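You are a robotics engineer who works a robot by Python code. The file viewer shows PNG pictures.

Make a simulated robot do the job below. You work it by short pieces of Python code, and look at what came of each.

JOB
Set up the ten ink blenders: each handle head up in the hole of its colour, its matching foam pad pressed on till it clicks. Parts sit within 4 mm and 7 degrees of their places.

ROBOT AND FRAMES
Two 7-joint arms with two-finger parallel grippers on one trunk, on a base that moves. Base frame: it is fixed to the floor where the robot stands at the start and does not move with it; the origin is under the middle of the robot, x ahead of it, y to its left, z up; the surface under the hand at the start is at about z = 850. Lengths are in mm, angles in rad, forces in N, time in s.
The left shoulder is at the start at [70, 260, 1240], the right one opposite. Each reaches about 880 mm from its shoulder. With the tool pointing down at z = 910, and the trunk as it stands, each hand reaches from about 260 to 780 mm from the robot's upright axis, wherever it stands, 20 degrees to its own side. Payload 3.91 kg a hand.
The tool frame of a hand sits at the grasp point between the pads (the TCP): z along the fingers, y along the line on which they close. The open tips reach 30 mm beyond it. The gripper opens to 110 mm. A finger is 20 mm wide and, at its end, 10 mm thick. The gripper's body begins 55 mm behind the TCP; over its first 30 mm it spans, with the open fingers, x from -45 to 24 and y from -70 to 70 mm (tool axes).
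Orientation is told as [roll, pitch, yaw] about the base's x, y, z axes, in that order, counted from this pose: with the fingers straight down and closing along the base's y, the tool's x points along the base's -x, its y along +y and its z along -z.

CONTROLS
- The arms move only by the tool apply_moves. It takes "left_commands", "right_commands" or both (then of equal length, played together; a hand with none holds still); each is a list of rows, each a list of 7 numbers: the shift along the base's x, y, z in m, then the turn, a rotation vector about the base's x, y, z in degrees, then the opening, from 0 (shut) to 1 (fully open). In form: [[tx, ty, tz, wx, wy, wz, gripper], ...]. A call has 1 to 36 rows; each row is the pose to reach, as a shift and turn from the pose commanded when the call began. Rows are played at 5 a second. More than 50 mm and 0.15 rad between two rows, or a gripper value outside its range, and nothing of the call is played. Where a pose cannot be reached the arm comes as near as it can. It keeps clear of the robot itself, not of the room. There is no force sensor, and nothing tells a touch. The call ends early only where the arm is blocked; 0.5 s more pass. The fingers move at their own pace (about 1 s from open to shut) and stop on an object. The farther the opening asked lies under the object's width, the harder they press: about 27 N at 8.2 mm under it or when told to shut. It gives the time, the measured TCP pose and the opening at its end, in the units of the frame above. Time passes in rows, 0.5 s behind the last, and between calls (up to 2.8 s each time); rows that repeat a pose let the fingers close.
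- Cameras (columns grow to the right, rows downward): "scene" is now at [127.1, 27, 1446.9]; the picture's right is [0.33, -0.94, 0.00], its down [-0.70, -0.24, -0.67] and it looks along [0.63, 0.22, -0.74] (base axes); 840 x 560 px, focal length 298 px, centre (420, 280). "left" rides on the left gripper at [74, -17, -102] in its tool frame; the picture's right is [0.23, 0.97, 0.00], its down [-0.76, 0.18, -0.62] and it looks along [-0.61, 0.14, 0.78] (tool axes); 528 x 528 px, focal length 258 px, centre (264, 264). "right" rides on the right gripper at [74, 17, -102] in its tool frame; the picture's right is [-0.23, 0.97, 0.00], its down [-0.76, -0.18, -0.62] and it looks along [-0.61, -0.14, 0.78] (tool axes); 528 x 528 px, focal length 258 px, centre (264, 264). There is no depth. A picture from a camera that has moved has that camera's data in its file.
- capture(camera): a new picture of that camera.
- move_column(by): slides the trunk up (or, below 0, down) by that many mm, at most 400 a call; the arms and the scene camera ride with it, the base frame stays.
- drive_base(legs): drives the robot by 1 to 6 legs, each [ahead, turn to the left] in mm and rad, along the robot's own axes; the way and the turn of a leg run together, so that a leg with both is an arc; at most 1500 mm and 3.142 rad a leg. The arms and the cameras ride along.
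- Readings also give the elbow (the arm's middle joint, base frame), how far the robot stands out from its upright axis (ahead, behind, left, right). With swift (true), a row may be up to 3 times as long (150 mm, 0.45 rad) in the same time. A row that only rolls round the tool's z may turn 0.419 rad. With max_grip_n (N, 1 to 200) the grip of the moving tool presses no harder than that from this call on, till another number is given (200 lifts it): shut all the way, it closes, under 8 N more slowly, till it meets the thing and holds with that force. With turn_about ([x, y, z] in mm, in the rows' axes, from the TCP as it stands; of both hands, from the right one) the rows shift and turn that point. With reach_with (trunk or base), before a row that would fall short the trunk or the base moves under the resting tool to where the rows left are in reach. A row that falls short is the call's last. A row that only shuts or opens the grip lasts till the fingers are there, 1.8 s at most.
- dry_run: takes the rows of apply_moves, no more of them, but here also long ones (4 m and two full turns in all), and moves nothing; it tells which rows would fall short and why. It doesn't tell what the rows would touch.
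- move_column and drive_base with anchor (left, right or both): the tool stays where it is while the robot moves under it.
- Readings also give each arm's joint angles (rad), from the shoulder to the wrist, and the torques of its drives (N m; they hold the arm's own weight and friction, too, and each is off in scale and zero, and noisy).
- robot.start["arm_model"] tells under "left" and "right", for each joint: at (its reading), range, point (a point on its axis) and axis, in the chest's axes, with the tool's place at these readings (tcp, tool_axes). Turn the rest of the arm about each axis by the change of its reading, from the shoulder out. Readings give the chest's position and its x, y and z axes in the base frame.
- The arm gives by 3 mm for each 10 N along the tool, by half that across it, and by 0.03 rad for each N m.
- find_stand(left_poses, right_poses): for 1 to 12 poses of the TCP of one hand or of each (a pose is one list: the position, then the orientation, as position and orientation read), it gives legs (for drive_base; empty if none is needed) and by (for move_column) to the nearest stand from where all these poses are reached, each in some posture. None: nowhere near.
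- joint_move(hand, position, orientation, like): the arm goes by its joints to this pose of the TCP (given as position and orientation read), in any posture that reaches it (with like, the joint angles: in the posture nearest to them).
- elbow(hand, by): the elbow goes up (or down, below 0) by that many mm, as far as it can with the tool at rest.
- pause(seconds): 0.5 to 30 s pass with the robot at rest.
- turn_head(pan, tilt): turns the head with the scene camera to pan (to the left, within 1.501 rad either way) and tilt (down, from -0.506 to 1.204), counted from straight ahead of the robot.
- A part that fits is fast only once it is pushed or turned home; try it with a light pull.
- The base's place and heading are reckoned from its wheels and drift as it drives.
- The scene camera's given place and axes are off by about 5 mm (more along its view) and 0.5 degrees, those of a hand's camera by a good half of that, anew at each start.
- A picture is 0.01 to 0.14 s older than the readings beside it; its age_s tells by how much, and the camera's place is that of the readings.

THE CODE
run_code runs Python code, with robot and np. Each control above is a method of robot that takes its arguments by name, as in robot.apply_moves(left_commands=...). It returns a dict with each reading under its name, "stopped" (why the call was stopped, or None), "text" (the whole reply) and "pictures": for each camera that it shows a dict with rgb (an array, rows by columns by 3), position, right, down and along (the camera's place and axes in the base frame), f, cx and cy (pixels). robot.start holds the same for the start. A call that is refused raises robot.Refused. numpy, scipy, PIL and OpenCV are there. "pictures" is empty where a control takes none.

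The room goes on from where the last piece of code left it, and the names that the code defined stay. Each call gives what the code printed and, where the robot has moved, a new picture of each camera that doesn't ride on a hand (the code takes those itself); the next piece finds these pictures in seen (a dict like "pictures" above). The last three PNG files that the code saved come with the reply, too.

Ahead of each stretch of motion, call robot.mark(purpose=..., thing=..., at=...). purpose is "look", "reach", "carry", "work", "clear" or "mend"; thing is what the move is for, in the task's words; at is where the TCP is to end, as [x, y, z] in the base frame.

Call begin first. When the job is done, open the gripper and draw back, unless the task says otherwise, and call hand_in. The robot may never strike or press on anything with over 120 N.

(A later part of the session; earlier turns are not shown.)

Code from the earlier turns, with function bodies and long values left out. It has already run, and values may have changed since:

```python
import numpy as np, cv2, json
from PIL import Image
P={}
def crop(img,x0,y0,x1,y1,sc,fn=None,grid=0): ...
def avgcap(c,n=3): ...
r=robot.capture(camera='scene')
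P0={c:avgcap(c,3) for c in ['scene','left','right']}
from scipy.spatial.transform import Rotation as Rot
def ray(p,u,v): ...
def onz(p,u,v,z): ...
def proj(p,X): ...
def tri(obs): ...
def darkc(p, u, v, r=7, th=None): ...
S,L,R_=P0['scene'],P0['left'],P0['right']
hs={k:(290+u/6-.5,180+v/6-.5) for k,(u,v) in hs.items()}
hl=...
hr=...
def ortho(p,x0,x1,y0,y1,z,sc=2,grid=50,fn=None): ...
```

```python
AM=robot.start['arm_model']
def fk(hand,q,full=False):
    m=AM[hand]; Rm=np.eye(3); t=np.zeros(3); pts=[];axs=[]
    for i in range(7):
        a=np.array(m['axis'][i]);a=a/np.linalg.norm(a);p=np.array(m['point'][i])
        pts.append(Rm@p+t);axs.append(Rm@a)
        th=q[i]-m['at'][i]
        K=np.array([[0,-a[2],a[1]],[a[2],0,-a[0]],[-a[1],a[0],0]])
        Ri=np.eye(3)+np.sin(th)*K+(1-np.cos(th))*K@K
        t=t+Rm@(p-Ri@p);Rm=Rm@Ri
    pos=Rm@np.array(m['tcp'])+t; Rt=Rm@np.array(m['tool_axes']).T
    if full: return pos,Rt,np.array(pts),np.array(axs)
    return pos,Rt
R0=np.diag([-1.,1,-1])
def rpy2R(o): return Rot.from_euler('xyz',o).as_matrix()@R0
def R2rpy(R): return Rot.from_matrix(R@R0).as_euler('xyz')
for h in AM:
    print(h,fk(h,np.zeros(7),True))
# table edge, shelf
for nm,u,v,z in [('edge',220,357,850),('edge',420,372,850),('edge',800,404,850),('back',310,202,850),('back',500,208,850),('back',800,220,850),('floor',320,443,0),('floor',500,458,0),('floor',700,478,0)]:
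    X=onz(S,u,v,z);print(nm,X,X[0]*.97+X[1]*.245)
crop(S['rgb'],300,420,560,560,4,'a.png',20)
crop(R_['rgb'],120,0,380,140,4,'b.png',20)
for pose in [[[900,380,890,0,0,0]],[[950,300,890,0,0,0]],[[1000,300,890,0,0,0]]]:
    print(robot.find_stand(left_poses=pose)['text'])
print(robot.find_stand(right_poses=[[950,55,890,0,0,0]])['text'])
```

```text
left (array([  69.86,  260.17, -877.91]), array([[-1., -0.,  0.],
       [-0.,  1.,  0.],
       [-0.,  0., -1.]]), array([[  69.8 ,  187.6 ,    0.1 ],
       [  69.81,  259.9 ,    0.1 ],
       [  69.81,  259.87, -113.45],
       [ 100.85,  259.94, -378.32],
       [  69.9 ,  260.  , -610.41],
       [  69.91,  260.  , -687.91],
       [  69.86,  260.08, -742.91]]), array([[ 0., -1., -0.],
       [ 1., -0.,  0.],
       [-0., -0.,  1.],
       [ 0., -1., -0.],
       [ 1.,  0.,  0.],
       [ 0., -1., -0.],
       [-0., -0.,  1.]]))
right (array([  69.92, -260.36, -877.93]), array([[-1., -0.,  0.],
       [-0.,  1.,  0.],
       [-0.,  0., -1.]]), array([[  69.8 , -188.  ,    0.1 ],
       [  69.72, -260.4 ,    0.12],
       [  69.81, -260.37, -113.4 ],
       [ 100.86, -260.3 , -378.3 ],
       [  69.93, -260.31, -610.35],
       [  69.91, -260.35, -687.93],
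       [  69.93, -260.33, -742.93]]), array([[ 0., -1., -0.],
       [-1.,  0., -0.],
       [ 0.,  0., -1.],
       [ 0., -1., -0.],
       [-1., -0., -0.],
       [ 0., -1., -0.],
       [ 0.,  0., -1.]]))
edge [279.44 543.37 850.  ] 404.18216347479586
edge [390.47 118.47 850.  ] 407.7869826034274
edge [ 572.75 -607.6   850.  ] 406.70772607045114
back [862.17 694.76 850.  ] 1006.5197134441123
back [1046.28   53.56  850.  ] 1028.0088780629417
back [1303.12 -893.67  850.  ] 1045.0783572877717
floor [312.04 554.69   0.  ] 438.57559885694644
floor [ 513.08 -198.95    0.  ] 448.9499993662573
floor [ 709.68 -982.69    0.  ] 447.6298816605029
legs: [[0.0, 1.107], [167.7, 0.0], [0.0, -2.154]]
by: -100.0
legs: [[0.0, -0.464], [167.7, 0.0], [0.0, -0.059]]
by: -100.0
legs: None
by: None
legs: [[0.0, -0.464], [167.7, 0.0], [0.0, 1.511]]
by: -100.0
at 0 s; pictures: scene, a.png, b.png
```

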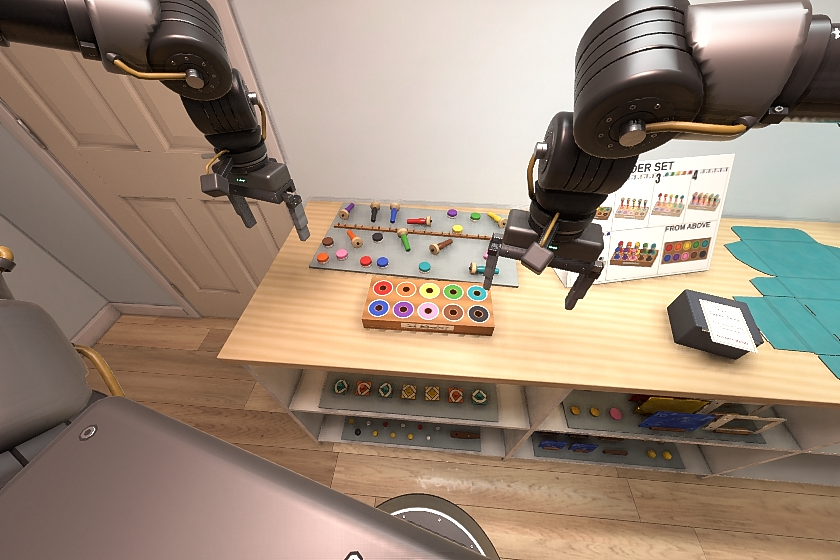

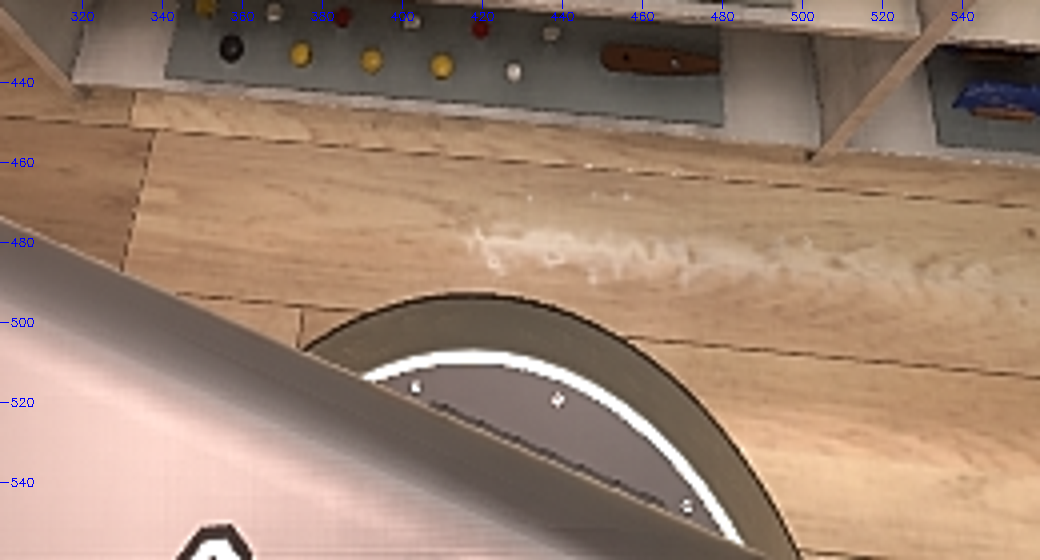

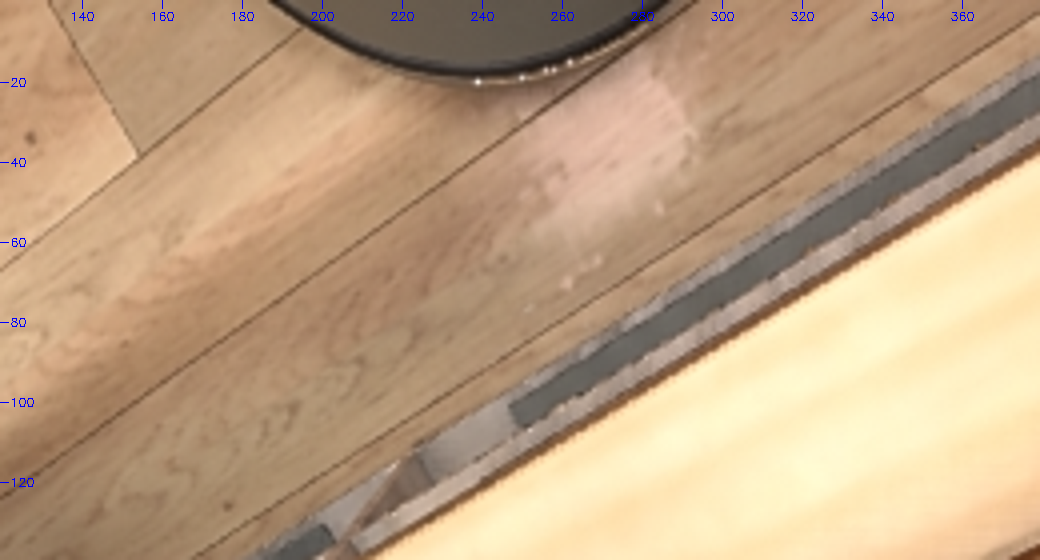

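```python
import time
LIM=np.array(AM['left']['range'])
Z0={h:fk(h,np.zeros(7),True) for h in AM}
def skew(a): return np.array([[0,-a[2],a[1]],[a[2],0,-a[0]],[-a[1],a[0],0]])
KS={h:[skew(a) for a in Z0[h][3]] for h in AM}
def fkb(h,Q):
    N=len(Q);Rm=np.tile(np.eye(3),(N,1,1));t=np.zeros((N,3));pts=np.zeros((N,7,3));axs=np.zeros((N,7,3))
    for i in range(7):
        p=Z0[h][2][i];a=Z0[h][3][i];K=KS[h][i]
        pts[:,i]=Rm@p+t;axs[:,i]=Rm@a
        Ri=np.eye(3)+np.sin(Q[:,i])[:,None,None]*K+(1-np.cos(Q[:,i]))[:,None,None]*(K@K)
        t=t+np.einsum('nij,nj->ni',Rm,p-Ri@p);Rm=Rm@Ri
    return Rm@Z0[h][0]+t,Rm@Z0[h][1],pts,axs
def ikb(h,Pt,Rt,Q,it=60,mar=0.08):
    Q=Q.copy();lo=LIM[:,0]+mar;hi=LIM[:,1]-mar
    for k in range(it):
        p,R,pts,axs=fkb(h,Q)
        e=np.concatenate([(Pt-p)/300,Rot.from_matrix(Rt@R.transpose(0,2,1)).as_rotvec()],1)
        J=np.concatenate([np.cross(axs,p[:,None]-pts)/300,axs],2).transpose(0,2,1)
        lam=1e-3+0.1*(e**2).sum(1)
        def sol(J): return np.einsum('nji,nj->ni',J,np.linalg.solve(J@J.transpose(0,2,1)+lam[:,None,None]*np.eye(6),e[...,None])[...,0])
        d=sol(J); blk=((Q<=lo+1e-6)&(d<0))|((Q>=hi-1e-6)&(d>0))
        d=sol(J*(~blk)[:,None,:])
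        d*=np.minimum(1,0.5/(np.abs(d).max(1)+1e-9))[:,None]
        Q=np.clip(Q+d,lo,hi)
    p,R,pts,axs=fkb(h,Q)
    return Q,np.linalg.norm(Pt-p,axis=1),Rot.from_matrix(Rt@R.transpose(0,2,1)).magnitude(),pts
def Rz(d): return Rot.from_euler('z',d,degrees=True).as_matrix()
def toolR(head,tilt,cam='under',roll=0):
    # tool points toward azimuth head, tilted from vertical; camera under (behind) or on top
    R=Rz(head)@Rot.from_euler('x',roll,degrees=True).as_matrix()@Rot.from_euler('y',-tilt,degrees=True).as_matrix()@R0
    return R if cam=='under' else R@Rz(180)
PSI=14.3
U=np.array([np.cos(np.radians(PSI)),np.sin(np.radians(PSI)),0]);V=np.array([-U[1],U[0],0])
HD={'red':(875,258,-70),'orange':(714,425,234),'yellow':(940,30,-128),'green':(795,317,33),'teal':(713,78,102),'purple':(820,533,180),'pink':(850,22,-25),'brown':(757,200,146)}
PD={'red':(648,369),'orange':(625,493),'yellow':(866,160),'green':(948,122),'teal':(676,205),'blue':(660,322),'purple':(940,198),'pink':(655,448),'brown':(692,514),'black':(758,380)}
HO={'red':(558,275),'teal':(615,49),'blue':(497,259),'black':(555,33)}
T=[]
for k,(x,y,a) in HD.items():
    for th in (45,30,15):
        R=toolR(a+180,th,'top');T.append((f'H{k}{th}',np.array([x,y,870])-24*R[:,2],R))
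for k,(x,y) in {'blue':(860,374),'black':(842,435)}.items():
    R=toolR(20,20);T.append((f'S{k}',np.array([x,y,862])-24*R[:,2],R))
for k in ['green','purple','orange','brown']:
    R=toolR(PSI,15);T.append((f'P{k}',np.array([*PD[k],862])-24*R[:,2],R))
for k,(x,y) in HO.items():
    R=toolR(PSI,38);T.append((f'I{k}',np.array([x,y,935])-24*R[:,2],R))
    R=toolR(PSI,15);T.append((f'C{k}',np.array([x,y,945])-24*R[:,2],R))
rng=np.random.default_rng(0)
def stance_eval(h,ub,vb,hd,zs,T,ns=10):
    B=U*ub+V*vb+[0,0,zs];Rb=Rz(PSI+hd)
    Pt=np.repeat([Rb.T@(p-B) for n,p,R in T],ns,0);Rt=np.repeat([Rb.T@R for n,p,R in T],ns,0)
    Q,ep,er,pts=ikb(h,Pt,Rt,rng.uniform(LIM[:,0],LIM[:,1],(len(Pt),7))*0.8,50)
    W=pts@Rb.T+B
    ok=(ep<2)&(er<.02)&(W[:,3,2]>980)&(W[:,4,2]>960)
    return ok.reshape(-1,ns).any(1)
t0=time.time()
for h,sg in (('right',1),('left',-1)):
  for hd in (0,40,60,75):
    for vb in (-100,0,100,200):
        ok=stance_eval(h,125,vb,sg*hd,1200,T)
        print(h,hd,vb,ok.sum(),[T[i][0] for i in range(len(T)) if not ok[i]] if ok.sum()>24 else '')
print(time.time()-t0)
r=robot.dry_run(right_commands=[[0.1,0,0,0,0,0,1]]);print(r)
```

```text
right 0 -100 3 
right 0 0 10 
right 0 100 10 
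right 0 200 12 
right 40 -100 24 
right 40 0 25 ['Hgreen45', 'Hgreen30', 'Hteal45', 'Hpurple30', 'Hpurple15', 'Hbrown45', 'Porange', 'Ired', 'Iteal', 'Cteal', 'Iblue', 'Iblack', 'Cblack']
right 40 100 24 
right 40 200 22 
right 60 -100 29 ['Hgreen45', 'Hgreen30', 'Hteal45', 'Hpurple15', 'Iteal', 'Cteal', 'Iblue', 'Iblack', 'Cblack']
right 60 0 26 ['Hgreen45', 'Hgreen30', 'Hbrown45', 'Porange', 'Ired', 'Cred', 'Iteal', 'Cteal', 'Iblue', 'Cblue', 'Iblack', 'Cblack']
right 60 100 27 ['Hgreen45', 'Hgreen30', 'Pbrown', 'Ired', 'Cred', 'Iteal', 'Cteal', 'Iblue', 'Cblue', 'Iblack', 'Cblack']
right 60 200 28 ['Hgreen45', 'Hpink45', 'Ired', 'Cred', 'Iteal', 'Cteal', 'Iblue', 'Cblue', 'Iblack', 'Cblack']
right 75 -100 28 ['Hgreen45', 'Hgreen30', 'Ired', 'Cred', 'Iteal', 'Cteal', 'Iblue', 'Cblue', 'Iblack', 'Cblack']
right 75 0 29 ['Hgreen45', 'Ired', 'Cred', 'Iteal', 'Cteal', 'Iblue', 'Cblue', 'Iblack', 'Cblack']
right 75 100 26 ['Hyellow30', 'Hgreen45', 'Hpink45', 'Ppurple', 'Ired', 'Cred', 'Iteal', 'Cteal', 'Iblue', 'Cblue', 'Iblack', 'Cblack']
right 75 200 27 ['Hpink45', 'Hpink30', 'Porange', 'Ired', 'Cred', 'Iteal', 'Cteal', 'Iblue', 'Cblue', 'Iblack', 'Cblack']
left 0 -100 14 
left 0 0 19 
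left 0 100 15 
left 0 200 8 
left 40 -100 24 
left 40 0 27 ['Hgreen45', 'Hgreen30', 'Hpink45', 'Hpink30', 'Ired', 'Cred', 'Iteal', 'Iblue', 'Cblue', 'Iblack', 'Cblack']
left 40 100 24 
left 40 200 18 
left 60 -100 27 ['Hpink45', 'Hpink30', 'Porange', 'Ired', 'Cred', 'Iteal', 'Cteal', 'Iblue', 'Cblue', 'Iblack', 'Cblack']
left 60 0 28 ['Hpink45', 'Hpink30', 'Ired', 'Cred', 'Iteal', 'Cteal', 'Iblue', 'Cblue', 'Iblack', 'Cblack']
left 60 100 28 ['Hpink45', 'Hpink30', 'Ired', 'Cred', 'Iteal', 'Cteal', 'Iblue', 'Cblue', 'Iblack', 'Cblack']
left 60 200 27 ['Horange45', 'Hyellow45', 'Hyellow30', 'Hyellow15', 'Hpink45', 'Hpink30', 'Hpink15', 'Ired', 'Cred', 'Iblue', 'Cblue']
left 75 -100 28 ['Hpink45', 'Porange', 'Ired', 'Cred', 'Iteal', 'Cteal', 'Iblue', 'Cblue', 'Iblack', 'Cblack']
left 75 0 27 ['Hred45', 'Hpink45', 'Porange', 'Ired', 'Cred', 'Iteal', 'Cteal', 'Iblue', 'Cblue', 'Iblack', 'Cblack']
left 75 100 26 ['Hred45', 'Hpink45', 'Hpink30', 'Pbrown', 'Ired', 'Cred', 'Iteal', 'Cteal', 'Iblue', 'Cblue', 'Iblack', 'Cblack']
left 75 200 29 ['Hred30', 'Hpink45', 'Hpink30', 'Sblue', 'Ired', 'Cred', 'Iteal', 'Iblue', 'Cblue']
18.219958543777466
{'stopped': None, 'text': 'every row is in reach', 'every row is in reach': '', 'pictures': {}}
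at 0 s; pictures: scene
```

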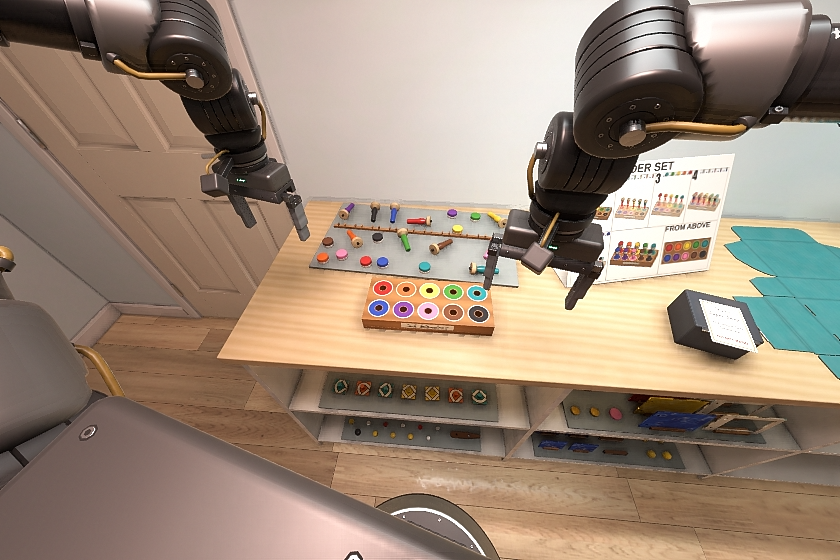

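```python
HO={}
for i,k in enumerate(['red','orange','yellow','green','teal']): HO[k]=np.array([558,275.3])+i*np.array([14.3,-56.5])
for i,k in enumerate(['blue','purple','pink','brown','black']): HO[k]=np.array([497.3,259.3])+i*np.array([14.3,-56.5])
T=[]
for k,(x,y,a) in HD.items():
    for th in (45,35,25):
        R=toolR(a+180,th,'top');T.append((f'H{k}',th,np.array([x,y,870])-24*R[:,2],R))
for k,(x,y) in {'blue':(860,374),'black':(842,435)}.items():
    for tl in (10,25):
        R=toolR(20,tl);T.append((f'S{k}',tl,np.array([x,y,862])-24*R[:,2],R))
for k in ['green','purple','orange','brown']:
  for tl in (0,15,25):
    R=toolR(PSI+(0 if k in('green','purple') else 40),tl);T.append((f'P{k}',tl,np.array([*PD[k],862])-24*R[:,2],R))
for k in ['red','teal','blue','pink','black']:
    x,y=HO[k]
    for yw in (-90,-45,0,45,90,135,-135):
        R=toolR(PSI+yw,45);T.append((f'I{k}',yw,np.array([x,y,935])-24*R[:,2],R))
    for yw in (-90,0,90):
        R=toolR(PSI+yw,10);T.append((f'C{k}',yw,np.array([x,y,945])-24*R[:,2],R))
def stance_eval(h,ub,vb,hd,zs,T,ns=12,mar=.15):
    B=U*ub+V*vb+[0,0,zs];Rb=Rz(PSI+hd)
    Pt=np.repeat([Rb.T@(p-B) for n,_,p,R in T],ns,0);Rt=np.repeat([Rb.T@R for n,_,p,R in T],ns,0)
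    Q,ep,er,pts=ikb(h,Pt,Rt,rng.uniform(LIM[:,0],LIM[:,1],(len(Pt),7))*0.8,45,mar)
    W=pts@Rb.T+B
    ok=(ep<2)&(er<.02)&(W[:,3,2]>1000)&(W[:,4,2]>980)
    ok=ok.reshape(-1,ns).any(1);d={}
    for (n,v,_,_),o in zip(T,ok):
        d.setdefault(n,[])
        if o:d[n].append(v)
    return d
t0=time.time();res=[]
for h,sg,vbs in (('right',1,(-150,-75,0)),('left',-1,(0,75,150))):
  for hd in (35,50,65):
    for vb in vbs:
      for zs in (1220,1330):
        d=stance_eval(h,120,vb,sg*hd,zs,T,8)
        res.append((h,hd,vb,zs,d))
        print(h,hd,vb,zs,sum(len(v) for v in d.values()),[k for k,v in d.items() if not v])
print(time.time()-t0)
for nm,u,v,z in [('wall',105,303,0),('wall',50,335,0),('door',200,318,0)]:
    X=onz(S,u,v,z);print(nm,X,X@U,X@V)
```

```text
right 35 -150 1220 37 ['Hgreen', 'Hpurple', 'Hbrown', 'Sblue', 'Sblack', 'Porange', 'Pbrown']
right 35 -150 1330 38 ['Hred', 'Hgreen', 'Hpurple', 'Sblue', 'Sblack', 'Porange', 'Pbrown', 'Cteal']
right 35 -75 1220 38 ['Hgreen', 'Hpurple', 'Sblack', 'Cteal', 'Cblack']
right 35 -75 1330 46 ['Hgreen', 'Hpurple', 'Sblue', 'Sblack', 'Pbrown']
right 35 0 1220 41 ['Hgreen', 'Hpurple', 'Cteal', 'Cpink', 'Cblack']
right 35 0 1330 53 ['Hgreen', 'Hpurple', 'Cblack']
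right 50 -150 1220 43 ['Hgreen', 'Hpurple', 'Cteal', 'Cblack']
right 50 -150 1330 49 ['Hgreen', 'Hpurple', 'Sblack', 'Pbrown', 'Cblack']
right 50 -75 1220 43 ['Hgreen', 'Hpurple', 'Cteal', 'Cpink', 'Cblack']
right 50 -75 1330 52 ['Hgreen', 'Hpurple', 'Cblack']
right 50 0 1220 48 ['Hgreen', 'Cteal', 'Cpink', 'Cblack']
right 50 0 1330 51 ['Hpurple', 'Cteal', 'Cpink', 'Cblack']
right 65 -150 1220 45 ['Hgreen', 'Hpurple', 'Cteal', 'Cpink', 'Cblack']
right 65 -150 1330 49 ['Hgreen', 'Hpurple', 'Cteal', 'Cblack']
right 65 -75 1220 48 ['Hgreen', 'Cteal', 'Cpink', 'Cblack']
right 65 -75 1330 54 ['Cteal', 'Cpink', 'Cblack']
right 65 0 1220 44 ['Hgreen', 'Cred', 'Cteal', 'Cblue', 'Cpink', 'Cblack']
right 65 0 1330 53 ['Cteal', 'Cblue', 'Cpink', 'Cblack']
left 35 0 1220 48 ['Hgreen', 'Hpink', 'Cred', 'Cblue', 'Cpink']
left 35 0 1330 48 ['Hyellow', 'Hpink', 'Cblue', 'Cpink']
left 35 75 1220 39 ['Hyellow', 'Hgreen', 'Hpink', 'Cred', 'Cblue']
left 35 75 1330 44 ['Hred', 'Hyellow', 'Hpink', 'Pgreen', 'Cteal', 'Cblue']
left 35 150 1220 39 ['Hred', 'Hyellow', 'Hgreen', 'Hpink', 'Pgreen']
left 35 150 1330 48 ['Hred', 'Hyellow', 'Hpink', 'Pgreen', 'Ppurple']
left 50 0 1220 46 ['Hpink', 'Cred', 'Cblue', 'Cpink', 'Cblack']
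left 50 0 1330 55 ['Hpink', 'Cred', 'Cblue', 'Cpink']
left 50 75 1220 41 ['Hpink', 'Cred', 'Cblue', 'Cpink', 'Cblack']
left 50 75 1330 50 ['Hyellow', 'Hpink', 'Cred', 'Cblue', 'Cpink']
left 50 150 1220 45 ['Hyellow', 'Hpink', 'Cred', 'Cblue']
left 50 150 1330 50 ['Hred', 'Hyellow', 'Hpink', 'Cblue']
left 65 0 1220 42 ['Hpink', 'Cred', 'Cteal', 'Cblue', 'Cpink', 'Cblack']
left 65 0 1330 54 ['Cred', 'Cblue', 'Cpink', 'Cblack']
left 65 75 1220 43 ['Hpink', 'Cred', 'Iblue', 'Cblue', 'Cpink', 'Cblack']
left 65 75 1330 57 ['Cred', 'Cblue', 'Cpink']
left 65 150 1220 45 ['Hpink', 'Cred', 'Cblue', 'Cpink']
left 65 150 1330 53 ['Hyellow', 'Hpink', 'Cred', 'Cblue']
32.37316107749939
wall [ 553.24 2215.77    0.  ] 1083.3879838333185 2010.4715952993638
wall [ 290.8  2281.13    0.  ] 845.2276072823088 2138.6201248881935
door [ 657.28 1578.27    0.  ] 1026.7477504319995 1367.0179678085253
at 0 s; pictures: none, as the robot has not moved
```

```python
T=[]
for k,(x,y,a) in HD.items():
    for th in (45,35,25):
        R=toolR(a+180,th,'top');T.append((f'H{k}',th,np.array([x,y,870])-24*R[:,2],R))
for k,(x,y) in {'blue':(860,374),'black':(842,435)}.items():
    for tl in (10,25):
        R=toolR(20,tl);T.append((f'S{k}',tl,np.array([x,y,862])-24*R[:,2],R))
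for k in ['green','purple','orange','brown']:
  for tl in (0,15,25):
    R=toolR(PSI+(0 if k in('green','purple') else 40),tl);T.append((f'P{k}',tl,np.array([*PD[k],862])-24*R[:,2],R))
for k in ['red','teal','blue','pink','black']:
    x,y=HO[k]
    for yw in (-135,-90,-45,0,45,90,135):
        R=toolR(PSI+yw,45);T.append((f'I{k}',yw,np.array([x,y,935])-24*R[:,2],R))
    for yw in (-90,0,90,180):
        R=toolR(PSI+yw,20);T.append((f'C{k}',yw,np.array([x,y,945])-24*R[:,2],R))
t0=time.time();res=[]
for h,sg,vbs in (('right',1,(-100,0,100)),('left',-1,(-50,50,150))):
  for hd,ub in ((45,120),(65,120),(80,110)):
    for vb in vbs:
      for zs in (1330,1420):
        d=stance_eval(h,ub,vb,sg*hd,zs,T,10)
        res.append((h,hd,vb,zs,d))
        print(h,hd,vb,zs,sum(len(v) for v in d.values()),[k for k,v in d.items() if not v])
print(time.time()-t0)
for r in sorted(res,key=lambda r:(sum(not v for v in r[4].values()),-sum(len(v) for v in r[4].values())))[:6]: print(r)
```

```text
right 45 -100 1330 53 ['Hgreen', 'Hpurple', 'Sblack']
right 45 -100 1420 59 ['Hgreen', 'Hpurple', 'Sblue', 'Sblack', 'Pbrown']
right 45 0 1330 60 ['Hgreen', 'Hpurple']
right 45 0 1420 68 ['Hgreen', 'Hpurple']
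right 45 100 1330 62 []
right 45 100 1420 74 ['Hgreen', 'Hpurple']
right 65 -100 1330 57 ['Hpurple', 'Cblack']
right 65 -100 1420 74 ['Hgreen', 'Hpurple']
right 65 0 1330 59 ['Cpink', 'Cblack']
right 65 0 1420 75 []
right 65 100 1330 58 ['Cblue', 'Cpink']
right 65 100 1420 76 []
right 80 -100 1330 61 ['Cpink', 'Cblack']
right 80 -100 1420 74 ['Hgreen', 'Hpurple']
right 80 0 1330 56 ['Hgreen', 'Cblue', 'Cpink']
right 80 0 1420 76 []
right 80 100 1330 58 ['Cblue']
right 80 100 1420 69 ['Hyellow', 'Hpink']
left 45 -50 1330 59 []
left 45 -50 1420 70 ['Hyellow', 'Hpink']
left 45 50 1330 56 ['Hyellow', 'Hpink']
left 45 50 1420 69 ['Hred', 'Hyellow', 'Hpink']
left 45 150 1330 55 ['Hred', 'Hyellow', 'Hpink', 'Pgreen']
left 45 150 1420 63 ['Hred', 'Hyellow', 'Hgreen', 'Hpink', 'Pgreen', 'Ppurple']
left 65 -50 1330 56 ['Cpink', 'Cblack']
left 65 -50 1420 79 []
left 65 50 1330 59 ['Cblue', 'Cpink']
left 65 50 1420 73 ['Hpink']
left 65 150 1330 58 ['Hyellow', 'Hpink', 'Cblue']
left 65 150 1420 69 ['Hyellow', 'Hpink']
left 80 -50 1330 55 ['Cpink', 'Cblack']
left 80 -50 1420 72 ['Hgreen', 'Hpurple']
left 80 50 1330 58 ['Cblue', 'Cpink']
left 80 50 1420 76 []
left 80 150 1330 63 ['Hpink', 'Cblue']
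left 80 150 1420 71 ['Hyellow', 'Hpink']
41.38665461540222
('left', 65, -50, 1420, {'Hred': [45, 35, 25], 'Horange': [45, 35, 25], 'Hyellow': [45, 35, 25], 'Hgreen': [25], 'Hteal': [45, 35, 25], 'Hpurple': [45, 35, 25], 'Hpink': [25], 'Hbrown': [45, 35, 25], 'Sblue': [10, 25], 'Sblack': [10, 25], 'Pgreen': [0, 15, 25], 'Ppurple': [0, 15, 25], 'Porange': [0, 15, 25], 'Pbrown': [0, 15, 25], 'Ired': [-135, -90, -45, 0, 45, 90, 135], 'Cred': [-90, 0, 90, 180], 'Iteal': [-135, -90, -45, 0, 90, 135], 'Cteal': [-90, 0, 90, 180], 'Iblue': [-135, -90, -45, 90, 135], 'Cblue': [-90, 180], 'Ipink': [-135, -90, -45, 0, 90, 135], 'Cpink': [-90, 180], 'Iblack': [-135, -90, -45, 90, 135], 'Cblack': [90, 180]})
('right', 65, 100, 1420, {'Hred': [45, 35, 25], 'Horange': [45, 35, 25], 'Hyellow': [45, 35, 25], 'Hgreen': [25], 'Hteal': [45, 35, 25], 'Hpurple': [45, 35, 25], 'Hpink': [25], 'Hbrown': [45, 35, 25], 'Sblue': [10, 25], 'Sblack': [10, 25], 'Pgreen': [0, 15, 25], 'Ppurple': [0, 15, 25], 'Porange': [0, 15, 25], 'Pbrown': [0, 15, 25], 'Ired': [-135, -90, 0, 45, 90, 135], 'Cred': [-90, 90, 180], 'Iteal': [-135, -90, -45, 45, 90, 135], 'Cteal': [-90, 0, 90, 180], 'Iblue': [-135, 0, 45, 90, 135], 'Cblue': [-90, 180], 'Ipink': [-135, -90, 45, 90, 135], 'Cpink': [90, 180], 'Iblack': [-135, -90, 90, 135], 'Cblack': [-90, 0, 180]})
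('right', 80, 0, 1420, {'Hred': [45, 35, 25], 'Horange': [45, 35, 25], 'Hyellow': [45, 35, 25], 'Hgreen': [25], 'Hteal': [45, 35, 25], 'Hpurple': [45, 35, 25], 'Hpink': [25], 'Hbrown': [45, 35, 25], 'Sblue': [10, 25], 'Sblack': [10, 25], 'Pgreen': [0, 15, 25], 'Ppurple': [0, 15, 25], 'Porange': [0, 15, 25], 'Pbrown': [0, 15, 25], 'Ired': [-135, -90, 45, 90, 135], 'Cred': [-90, 0, 90, 180], 'Iteal': [-135, -90, -45, 135], 'Cteal': [-90, 0, 90, 180], 'Iblue': [-135, -90, 45, 90, 135], 'Cblue': [-90, 90, 180], 'Ipink': [-135, -90, 0, 90, 135], 'Cpink': [-90, 90, 180], 'Iblack': [-135, -90, 90, 135], 'Cblack': [-90, 90, 180]})
('left', 80, 50, 1420, {'Hred': [45, 35, 25], 'Horange': [45, 35, 25], 'Hyellow': [45, 35, 25], 'Hgreen': [25], 'Hteal': [45, 35, 25], 'Hpurple': [45, 35, 25], 'Hpink': [25], 'Hbrown': [45, 35, 25], 'Sblue': [10, 25], 'Sblack': [10, 25], 'Pgreen': [0, 15, 25], 'Ppurple': [0, 15, 25], 'Porange': [0, 15, 25], 'Pbrown': [0, 15, 25], 'Ired': [-135, -90, 90, 135], 'Cred': [-90, 0, 90, 180], 'Iteal': [-135, -90, -45, 90, 135], 'Cteal': [-90, 0, 90, 180], 'Iblue': [-135, -90, 90, 135], 'Cblue': [-90, 180], 'Ipink': [-135, -90, -45, 0, 90, 135], 'Cpink': [-90, 90, 180], 'Iblack': [-135, -90, -45, 90, 135], 'Cblack': [-90, 90, 180]})
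('right', 65, 0, 1420, {'Hred': [45, 35, 25], 'Horange': [45, 35, 25], 'Hyellow': [45, 35, 25], 'Hgreen': [25], 'Hteal': [45, 35, 25], 'Hpurple': [45, 35, 25], 'Hpink': [35, 25], 'Hbrown': [45, 35, 25], 'Sblue': [10, 25], 'Sblack': [10, 25], 'Pgreen': [0, 15, 25], 'Ppurple': [0, 15, 25], 'Porange': [0, 15, 25], 'Pbrown': [0, 15, 25], 'Ired': [-135, -90, 45, 90, 135], 'Cred': [-90, 0, 90, 180], 'Iteal': [-135, -90, 0, 45, 90, 135], 'Cteal': [-90, 90, 180], 'Iblue': [-135, -90, 45, 90, 135], 'Cblue': [-90, 90, 180], 'Ipink': [-135, 45, 90, 135], 'Cpink': [-90, 180], 'Iblack': [-135, 0, 90, 135], 'Cblack': [90, 180]})
('right', 45, 100, 1330, {'Hred': [45, 35, 25], 'Horange': [45, 35, 25], 'Hyellow': [45, 35, 25], 'Hgreen': [25], 'Hteal': [45, 35, 25], 'Hpurple': [45, 35, 25], 'Hpink': [35, 25], 'Hbrown': [35, 25], 'Sblue': [10, 25], 'Sblack': [10, 25], 'Pgreen': [0, 15, 25], 'Ppurple': [0, 15, 25], 'Porange': [0, 15, 25], 'Pbrown': [0, 15, 25], 'Ired': [-135, 90, 135], 'Cred': [-90, 90, 180], 'Iteal': [-135, -90, 45, 90, 135], 'Cteal': [90, 180], 'Iblue': [-135, -90, 135], 'Cblue': [-90, 180], 'Ipink': [-135, 90, 135], 'Cpink': [180], 'Iblack': [-135, 90, 135], 'Cblack': [180]})
at 0 s; pictures: none, as the robot has not moved
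```

```python
for u,v in [(180,138),(250,98),(300,68),(360,32)]:
    X=onz(R_,u,v,0);print('floor',X@U, onz(R_,u,v,60)@U)
def headR(a,th,roll=0):
    # grasp of a lying handle with head azimuth a: tool leans th toward head side, rolled about handle axis
    ax=Rz(a)@np.array([np.cos(.12),0,np.sin(.12)])
    return Rot.from_rotvec(ax*np.radians(roll)).as_matrix()@toolR(a+180,th,'top')
T=[]
for k,(x,y,a) in HD.items():
    for th in (45,30):
      for ro in (-15,0,15):
        R=headR(a,th,ro);T.append((f'H{k}',(th,ro),np.array([x,y,870])-24*R[:,2],R))
for k,(x,y,a) in {'blue':(860,374,19),'black':(842,435,20),'green':(748,286,33),'pink':(795,47,-25)}.items():
    for tl in (0,15,25,35,45):
        R=toolR(a,tl);T.append((f'S{k}',tl,np.array([x,y,862])-24*R[:,2],R))
for k in PD:
  for tl in (0,10,20,30,40):
    R=toolR(PSI+(15 if PD[k][1]<300 else 0),tl);T.append((f'P{k}',tl,np.array([*PD[k],862])-24*R[:,2],R))
for k in ['red','teal','blue','black']:
    x,y=HO[k]
    for yw in (-90,-45,0,45,90):
        R=toolR(PSI+yw,40);T.append((f'I{k}',yw,np.array([x,y,935])-24*R[:,2],R))
    for yw in (-45,0,45):
        R=toolR(PSI+yw,20);T.append((f'C{k}',yw,np.array([x,y,945])-24*R[:,2],R))
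for vb in (0,70):
  for zs in (1130,1220):
    dl=stance_eval('left',130,vb,0,zs,T,12,.12);dr=stance_eval('right',130,vb,0,zs,T,12,.12)
    print('---',vb,zs)
    for k in dl: print(k,'L',dl[k],'R',dr[k])
```

```text
floor 439.4285498319369 435.9128135510329
floor 451.24862511349414 447.1552195999654
floor 454.5593915959876 450.30418271930046
floor 458.05955859717335 453.63328999899795
--- 0 1130
Hred L [] R []
Horange L [(45, -15), (45, 0), (30, -15), (30, 0), (30, 15)] R [(45, -15)]
Hyellow L [] R [(45, -15), (45, 0), (45, 15), (30, -15), (30, 0), (30, 15)]
Hgreen L [] R []
Hteal L [(45, 0), (45, 15), (30, -15), (30, 0), (30, 15)] R []
Hpurple L [(45, -15), (45, 0), (45, 15), (30, -15), (30, 0), (30, 15)] R []
Hpink L [] R [(30, 15)]
Hbrown L [(45, -15), (45, 0), (45, 15), (30, -15), (30, 0), (30, 15)] R [(30, -15)]
Sblue L [15, 25, 35, 45] R []
Sblack L [15, 25, 35, 45] R []
Sgreen L [0, 35, 45] R [25, 35, 45]
Spink L [35, 45] R [0, 15, 35, 45]
Pred L [20] R []
Porange L [0, 10, 20, 30, 40] R []
Pyellow L [] R [10, 20]
Pgreen L [] R [20, 30, 40]
Pteal L [0, 10, 20, 30, 40] R [0, 10, 20]
Pblue L [0, 10] R []
Ppurple L [] R [30, 40]
Ppink L [0, 10, 20, 30, 40] R []
Pbrown L [0, 10, 20, 30, 40] R []
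Pblack L [0, 10, 30, 40] R []
Ired L [-90, -45, 45] R [45, 90]
Cred L [-45, 0] R [45]
Iteal L [-90, -45] R [-45, 45, 90]
Cteal L [-45, 0] R [-45, 45]
Iblue L [-90, 45] R [90]
Cblue L [45] R [45]
Iblack L [-90] R [90]
Cblack L [-45] R []
--- 0 1220
Hred L [] R []
Horange L [(45, -15), (45, 0), (45, 15), (30, -15), (30, 0), (30, 15)] R [(45, -15)]
Hyellow L [] R [(45, -15), (45, 0), (45, 15), (30, -15), (30, 0), (30, 15)]
Hgreen L [] R []
Hteal L [(45, -15), (45, 0), (45, 15), (30, -15), (30, 0), (30, 15)] R []
Hpurple L [(45, -15), (45, 0), (45, 15), (30, -15), (30, 0), (30, 15)] R []
Hpink L [] R []
Hbrown L [(45, -15), (45, 0), (45, 15), (30, -15), (30, 0), (30, 15)] R [(45, -15), (45, 0), (30, -15), (30, 0)]
Sblue L [25, 35, 45] R []
Sblack L [15, 25, 35, 45] R []
Sgreen L [0, 15, 35, 45] R [25, 35, 45]
Spink L [35, 45] R [0, 25, 35, 45]
Pred L [0, 10, 20, 30, 40] R []
Porange L [0, 10, 20, 30, 40] R []
Pyellow L [] R [10, 20, 30, 40]
Pgreen L [] R [30, 40]
Pteal L [0, 10, 20, 40] R [0, 10, 20, 30, 40]
Pblue L [0, 10, 20, 30] R [40]
Ppurple L [] R [40]
Ppink L [0, 10, 20, 30, 40] R []
Pbrown L [0, 10, 20, 30, 40] R []
Pblack L [0, 10, 30] R []
Ired L [-90, -45, 45] R [45, 90]
Cred L [-45, 45] R [45]
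Iteal L [-90, -45] R [0, 45, 90]
Cteal L [-45] R [0, 45]
Iblue L [] R [45, 90]
Cblue L [45] R [45]
Iblack L [-90, -45] R [90]
Cblack L [-45] R [0, 45]
--- 70 1130
Hred L [] R [(30, 15)]
Horange L [(45, -15), (45, 15), (30, -15), (30, 0), (30, 15)] R [(45, -15), (45, 0), (45, 15), (30, -15)]
Hyellow L [] R [(45, -15), (45, 0), (45, 15), (30, -15), (30, 0), (30, 15)]
Hgreen L [] R []
Hteal L [(45, -15), (45, 0), (45, 15), (30, -15), (30, 0)] R [(30, -15), (30, 0)]
Hpurple L [(45, -15), (45, 0), (45, 15), (30, -15), (30, 0), (30, 15)] R []
Hpink L [] R []
Hbrown L [(45, -15), (45, 0), (45, 15), (30, -15), (30, 0)] R [(30, -15), (30, 0)]
Sblue L [25, 35, 45] R [45]
Sblack L [15, 25, 35, 45] R []
Sgreen L [0, 25, 35, 45] R [15, 25, 35, 45]
Spink L [45] R [15, 25, 45]
Pred L [40] R []
Porange L [0, 10, 20, 30, 40] R []
Pyellow L [] R [10, 20, 30, 40]
Pgreen L [] R [20, 30, 40]
Pteal L [30] R [0, 10, 20, 30]
Pblue L [0, 10, 40] R [10]
Ppurple L [] R [30, 40]
Ppink L [0, 10, 20, 30, 40] R []
Pbrown L [0, 10, 20, 30, 40] R []
Pblack L [0, 10, 20, 30, 40] R []
Ired L [-90, -45, 0] R [45, 90]
Cred L [-45, 0] R [0, 45]
Iteal L [-90, -45] R [-90, -45, 90]
Cteal L [-45] R [45]
Iblue L [-90] R [90]
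Cblue L [-45, 45] R [45]
Iblack L [-90] R [-90, 90]
Cblack L [] R []
--- 70 1220
Hred L [] R []
Horange L [(45, 0), (45, 15), (30, -15), (30, 0), (30, 15)] R [(45, -15), (45, 0), (45, 15), (30, -15)]
Hyellow L [] R [(45, -15), (45, 0), (45, 15), (30, -15), (30, 0), (30, 15)]
Hgreen L [] R []
Hteal L [(45, -15), (45, 0), (45, 15), (30, -15), (30, 0)] R [(30, -15), (30, 0)]
Hpurple L [(45, -15), (45, 0), (45, 15), (30, -15), (30, 0), (30, 15)] R []
Hpink L [] R []
Hbrown L [(45, -15), (45, 0), (45, 15), (30, -15), (30, 0), (30, 15)] R [(45, -15), (45, 0), (30, -15), (30, 0)]
Sblue L [25, 35, 45] R []
Sblack L [25, 35, 45] R []
Sgreen L [0, 15, 25, 35, 45] R [15, 25, 35, 45]
Spink L [45] R [25, 35, 45]
Pred L [0, 10, 20] R []
Porange L [0, 10, 20, 30, 40] R []
Pyellow L [] R [10, 20, 30, 40]
Pgreen L [] R [30, 40]
Pteal L [20] R [10, 20, 30, 40]
Pblue L [0, 10, 20] R [20]
Ppurple L [] R [30, 40]
Ppink L [0, 10, 20, 30, 40] R []
Pbrown L [0, 20, 30] R []
Pblack L [0, 10, 20, 30, 40] R [40]
Ired L [-90, -45] R [45, 90]
Cred L [-45] R [0, 45]
Iteal L [-90, -45] R [-90, 45, 90]
Cteal L [-45] R [45]
Iblue L [-90] R [90]
Cblue L [-45, 45] R [45]
Iblack L [-90, -45] R [-90, 90]
Cblack L [] R [-45]
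at 0 s; pictures: none, as the robot has not moved
```

```python
SH={'left':np.array([69.8,260,0.]),'right':np.array([69.8,-260.3,0.])}
def Rx_(a):
    c,s=np.cos(a),np.sin(a);o=np.ones_like(a);z=o*0
    return np.stack([o,z,z,z,c,-s,z,s,c],-1).reshape(a.shape+(3,3))
def Ry_(a):
    c,s=np.cos(a),np.sin(a);o=np.ones_like(a);z=o*0
    return np.stack([c,z,s,z,o,z,-s,z,c],-1).reshape(a.shape+(3,3))
def Rz_(a):
    c,s=np.cos(a),np.sin(a);o=np.ones_like(a);z=o*0
    return np.stack([c,-s,z,s,c,z,z,z,o],-1).reshape(a.shape+(3,3))
LU=np.hypot(31,378.3);AU=np.arctan2(-31,378.3)
def ikall(h,p,R,n7=121,n6=60):
    sg=1 if h=='left' else -1
    R7=R@R0; P6=p-190*R[:,2]
    s7=R7.T@(SH[h]-P6)
    q7=np.linspace(-3.0,3.0,n7);q6=np.linspace(-2.007,2.007,n6)
    s6=Rz_(q7)@s7
    def s5f(s6,q6):
        c,s=np.cos(q6),np.sin(q6)
        return c*s6[...,0]-s*s6[...,2],s6[...,1]+0*c,s*s6[...,0]+c*s6[...,2]-77.5
    out=[]
    for br in (1,-1):
        def F(s6,q6):
            x,y,z=s5f(s6,q6);return np.hypot(x-31,br*np.hypot(y,z)-232)-LU
        f=F(s6[:,None,:],q6[None,:])
        i,j=np.nonzero(f[:,:-1]*f[:,1:]<0)
        if not len(i):continue
        a,b=q6[j],q6[j+1];fa,fb=f[i,j],f[i,j+1]
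        for _ in range(3):
            m=a-fa*(b-a)/(fb-fa);fm=F(s6[i],m);k=fm*fa>0
            a=np.where(k,m,a);fa=np.where(k,fm,fa);b=np.where(k,b,m);fb=np.where(k,fb,fm)
        x,y,z=s5f(s6[i],m);r5=np.arctan2(br*y,br*z)
        sz=br*np.hypot(y,z)
        q4=np.arctan2(x-31,sz-232)-AU
        q4=(q4+np.pi)%(2*np.pi)-np.pi
        Ru=R7@Rz_(-q7[i])@Ry_(m)@Rx_(-r5)@Ry_(q4)
        import warnings
        with warnings.catch_warnings():
            warnings.simplefilter('ignore');e=Rot.from_matrix(Ru).as_euler('YXZ')
        for alt in (0,1):
            ee=e if not alt else np.stack([e[:,0]+np.pi,np.pi-e[:,1],e[:,2]+np.pi],1)
            Q=np.stack([-ee[:,0],sg*ee[:,1],sg*ee[:,2],q4,sg*r5,m,q7[i]],1)
            Q[:,:3]=(Q[:,:3]+np.pi)%(2*np.pi)-np.pi
            out.append(Q[((Q>LIM[:,0])&(Q<LIM[:,1])).all(1)])
    return np.concatenate(out) if out else np.zeros((0,7))
for h in AM:
    q=np.array(AM[h]['at']);p,R=fk(h,q);Q=ikall(h,p,R);pp,RR,_,_=fkb(h,Q)
    print(len(Q),np.abs(pp-p).max(),np.abs(RR-R).max(),Q[np.abs(Q-q).sum(1).argmin()],q)
def margin(Q): return np.minimum(Q-LIM[:,0],LIM[:,1]-Q).min(1)
def quality(h,ub,vb,hd,zs,p,R,ret=False):
    B=U*ub+V*vb+[0,0,zs];Rb=Rz(PSI+hd)
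    Q=ikall(h,Rb.T@(p-B),Rb.T@R,61,40)
    if not len(Q): return (0,None) if ret else 0
    pts=fkb(h,Q)[2];W=pts@Rb.T+B
    E=pts[:,3]
    ok=(W[:,3,2]>1000)&(W[:,4,2]>970)&(np.hypot(E[:,0],E[:,1])>260)
    m=margin(Q)*ok
    return (m.max(),Q[m.argmax()]) if ret else m.max()
def report(ub,vb,hd,zs,hands=('left','right'),thr=.1):
    print('---',ub,vb,hd,zs);d={}
    for n,v,p,R in T:
        for h in hands:
            m=quality(h,ub,vb,hd,zs,p,R)
            d.setdefault(n,{}).setdefault(h,[])
            if m>thr:d[n][h].append(f'{v}:{m:.1f}'.replace(' ','').replace('0.','.'))
    for n in d: print(n,*[h[0].upper()+' '+' '.join(d[n][h]) for h in hands],sep=' | ')
t0=time.time();report(130,50,0,1180);print(time.time()-t0)
```

```text
9 0.3706026812473766 0.0003057065277339278 [-0.59  2.34  0.52  1.92 -1.14  0.51  2.45] [-0.58  2.35  0.51  1.92 -1.13  0.51  2.45]
7 0.12072580063795613 0.7727072470815051 [ 2.05  0.1  -1.7   1.8  -1.38  0.45  3.  ] [ 2.05  0.1  -1.7   1.8  -1.38  0.45 -3.  ]
--- 130 50 0 1180
Hred | L  | R 
Horange | L (45,-15):.1 (45,0):.1 (45,15):.2 (30,-15):.2 (30,0):.3 (30,15):.3 | R (45,-15):.3 (45,0):.2 (45,15):.2
Hyellow | L  | R (45,-15):.7 (45,0):.8 (45,15):.9 (30,-15):.4 (30,0):.7 (30,15):.7
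Hgreen | L  | R 
Hteal | L (45,-15):.5 (45,0):.4 (45,15):.3 (30,-15):.4 (30,0):.3 (30,15):.1 | R (30,-15):.1
Hpurple | L (45,-15):.8 (45,0):.8 (45,15):.9 (30,-15):.6 (30,0):.6 (30,15):.7 | R 
Hpink | L  | R 
Hbrown | L (45,-15):.6 (45,0):.7 (45,15):.7 (30,-15):.5 (30,0):.5 (30,15):.5 | R (30,-15):.2
Sblue | L 25:.3 35:.4 45:.5 | R 
Sblack | L 15:.3 25:.4 35:.5 45:.7 | R 
Sgreen | L 0:.2 15:.1 25:.1 35:.2 45:.2 | R 15:.2 25:.3 35:.4 45:.5
Spink | L 45:.2 | R 15:.2 25:.2 35:.3
Pred | L 0:.2 10:.2 20:.1 | R 
Porange | L 0:.3 10:.3 20:.3 30:.3 40:.4 | R 
Pyellow | L  | R 10:.3 20:.4 30:.6 40:.7
Pgreen | L  | R 30:.5 40:.7
Pteal | L 0:.1 10:.1 20:.2 30:.2 | R 0:.3 10:.2 20:.2 30:.1 40:.1
Pblue | L 0:.2 10:.1 40:.1 | R 20:.1
Ppurple | L  | R 30:.3 40:.5
Ppink | L 0:.4 10:.3 20:.3 30:.2 40:.3 | R 
Pbrown | L 0:.3 10:.4 20:.5 30:.5 40:.6 | R 
Pblack | L 0:.3 10:.4 20:.4 30:.4 40:.4 | R 
Ired | L -90:.5 | R 45:.3 90:.7
Cred | L -45:.2 0:.2 45:.3 | R 0:.1 45:.3
Iteal | L -90:.5 -45:.3 | R 90:.5
Cteal | L -45:.2 | R 45:.3
Iblue | L -90:.3 | R 90:.5
Cblue | L  | R 45:.1
Iblack | L -90:.5 | R 
Cblack | L -45:.1 | R -45:.2
0.649421215057373
at 0 s; pictures: none, as the robot has not moved
```

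```python
T=[]
for k,(x,y,a) in HD.items():
    for th in ((45,35) if k not in('green','pink') else (35,25)):
        R=headR(a,th,0);T.append((f'H{k}',th,np.array([x,y,870])-24*R[:,2],R))
for k,(x,y,a) in {'blue':(860,374,19),'black':(842,435,20)}.items():
    for tl in (10,30):
        R=toolR(a,tl);T.append((f'S{k}',tl,np.array([x,y,862])-24*R[:,2],R))
for k in ['green','purple','orange','brown','teal','blue']:
  for tl in (0,20):
   for yw in (-30,30):
    R=toolR(PSI+yw,tl);T.append((f'P{k}',(tl,yw),np.array([*PD[k],862])-24*R[:,2],R))
for k in ['red','teal','blue','pink','black']:
    x,y=HO[k]
    for yw in (-135,-90,-45,0,45,90,135):
        R=toolR(PSI+yw,40);T.append((f'I{k}',yw,np.array([x,y,935])-24*R[:,2],R))
    for yw in (-120,-60,0,60,120):
        R=toolR(PSI+yw,20);T.append((f'C{k}',yw,np.array([x,y,945])-24*R[:,2],R))
def score(h,ub,vb,hd,zs):
    d={}
    for n,v,p,R in T: d[n]=max(d.get(n,0),quality(h,ub,vb,hd,zs,p,R))
    return d
t0=time.time();res=[]
for h,sg,vbs in (('right',1,(-100,0,100,200)),('left',-1,(-150,-50,50,150))):
  for hd in (20,35,50,65,80):
    for vb in vbs:
      for zs in (1320,1420):
        d=score(h,125,vb,sg*hd,zs);res.append((h,hd,vb,zs,d))
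print(time.time()-t0)
for r in sorted(res,key=lambda r:-sum(min(v,.3) for v in r[4].values()))[:14]:
    print(r[:4],round(sum(min(v,.3) for v in r[4].values()),2),{k:round(float(v),2) for k,v in r[4].items() if v<.3})
```

```text
23.505995750427246
('left', 50, -50, 1420) 7.41 {'Hpink': 0.0, 'Cpink': 0.23, 'Cblack': 0.28}
('right', 50, 100, 1420) 7.39 {'Cblue': 0.26, 'Cpink': 0.1, 'Iblack': 0.3, 'Cblack': 0.14}
('right', 65, 0, 1420) 7.34 {'Cblue': 0.13, 'Cpink': 0.17, 'Cblack': 0.14}
('left', 65, -50, 1420) 7.28 {'Cred': 0.29, 'Iblue': 0.22, 'Cpink': 0.09, 'Cblack': 0.08}
('right', 65, 100, 1420) 7.25 {'Hpink': 0.27, 'Cred': 0.18, 'Cblue': 0.18, 'Cpink': 0.11, 'Cblack': 0.21}
('left', 80, 50, 1420) 7.13 {'Cred': 0.3, 'Cblue': 0.07, 'Ipink': 0.26, 'Cpink': 0.08, 'Cblack': 0.11}
('left', 65, 50, 1420) 7.08 {'Hpink': 0.0, 'Cblue': 0.1, 'Cpink': 0.09, 'Cblack': 0.28}
('right', 80, -100, 1420) 7.07 {'Hpurple': 0.0, 'Cteal': 0.16, 'Cblue': 0.29, 'Cpink': 0.26, 'Cblack': 0.07}
('right', 50, 200, 1320) 7.03 {'Hgreen': 0.18, 'Cred': 0.15, 'Iblue': 0.27, 'Cblue': 0.04, 'Cpink': 0.09}
('left', 80, -50, 1420) 7.03 {'Hpurple': 0.0, 'Cteal': 0.3, 'Cpink': 0.06, 'Iblack': 0.26, 'Cblack': 0.1}
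('right', 35, 100, 1320) 6.98 {'Hgreen': 0.21, 'Hteal': 0.17, 'Hpink': 0.25, 'Hbrown': 0.16, 'Cpink': 0.06, 'Cblack': 0.13}
('left', 80, 150, 1420) 6.96 {'Hyellow': 0.0, 'Hpink': 0.0, 'Cblue': 0.06}
('left', 80, -150, 1420) 6.95 {'Hgreen': 0.0, 'Hpurple': 0.0, 'Pbrown': 0.29, 'Cblack': 0.06}
('right', 35, 200, 1320) 6.93 {'Hgreen': 0.14, 'Hteal': 0.3, 'Hpink': 0.21, 'Hbrown': 0.2, 'Cred': 0.2, 'Cblue': 0.09, 'Cpink': 0.11, 'Cblack': 0.29}
at 0 s; pictures: none, as the robot has not moved
```

```python
def boxpts(lo,hi): return np.array([[x,y,z] for x in (lo[0],hi[0]) for y in (lo[1],hi[1]) for z in (lo[2],hi[2])],float)
BE=[(i,j) for i in range(8) for j in range(i+1,8) if bin(i^j).count('1')==1]
def camaxes(h):
    s=1 if h=='left' else -1
    a=np.array([-.6067,.1418*s,.7821]);r=np.array([.227*s,.974,0]);r/=np.linalg.norm(r);a/=np.linalg.norm(a);d=np.cross(a,r)
    return np.array([74,-17*s,-102.]),np.stack([r,d,a],1)
def gboxes(h,w):
    cp,cR=camaxes(h)
    B=[boxpts((-10,w/2,8),(10,w/2+10,30)),boxpts((-10,-w/2-10,8),(10,-w/2,30)),
       boxpts((-10,w/2,-55),(10,w/2+15,8)),boxpts((-10,-w/2-15,-55),(10,-w/2,8)),
       boxpts((-45,-70,-85),(24,70,-55)),boxpts((-48,-62,-135),(35,62,-85)),boxpts((-48,-48,-230),(48,48,-135)),
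       boxpts((-22,-22,-28),(22,22,2))@cR.T+cp]
    return B
def drawg(p,h,pos,R,w,box,sc,fn):
    a=np.array(crop(p['rgb'],*box,sc))
    for b in gboxes(h,w):
        uv=(proj(p,b@R.T+pos)-box[:2])*sc
        for i,j in BE: cv2.line(a,tuple(uv[i].round().astype(int)),tuple(uv[j].round().astype(int)),(0,255,0),1)
    Image.fromarray(a).save(fn)
st=robot.start
drawg(S,'right',np.array(st['right_position']),rpy2R(st['right_orientation']),110,(470,100,650,320),5,'a.png')
drawg(S,'left',np.array(st['left_position']),rpy2R(st['left_orientation']),110,(170,60,330,250),5,'b.png')
for nm,u,v in [('card R',709,270),('card L',570,288),('box',670,342)]:
    X=onz(S,u,v,850);print(nm,X,X@U,X@V)
print(tri([(S,565,289),(R_,463/2,591/2)]))
for z in (1000,1050,1100): X=onz(S,735,154,z);print(X,X@U,X@V)
```

```text
card R [ 938.   -543.74  850.  ] 774.637008758022 -758.5740357380205
card L [ 741.07 -178.49  850.  ] 674.0182297396906 -356.0007785635203
box [ 645.02 -394.73  850.  ] 527.5328332143744 -541.8178829381459
(array([ 784.64, -183.06,  801.8 ]), [array([ 0.5, -0.5]), array([ 0.3, -0.8])])
[1375.27 -632.43 1000.  ] 1176.4459092265138 -952.5238663323443
[1235.62 -558.65 1050.  ] 1059.3486798215927 -846.5388902120413
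[1095.97 -484.87 1100.  ] 942.2514504166716 -740.5539140917383
at 0 s; pictures: a.png, b.png
```

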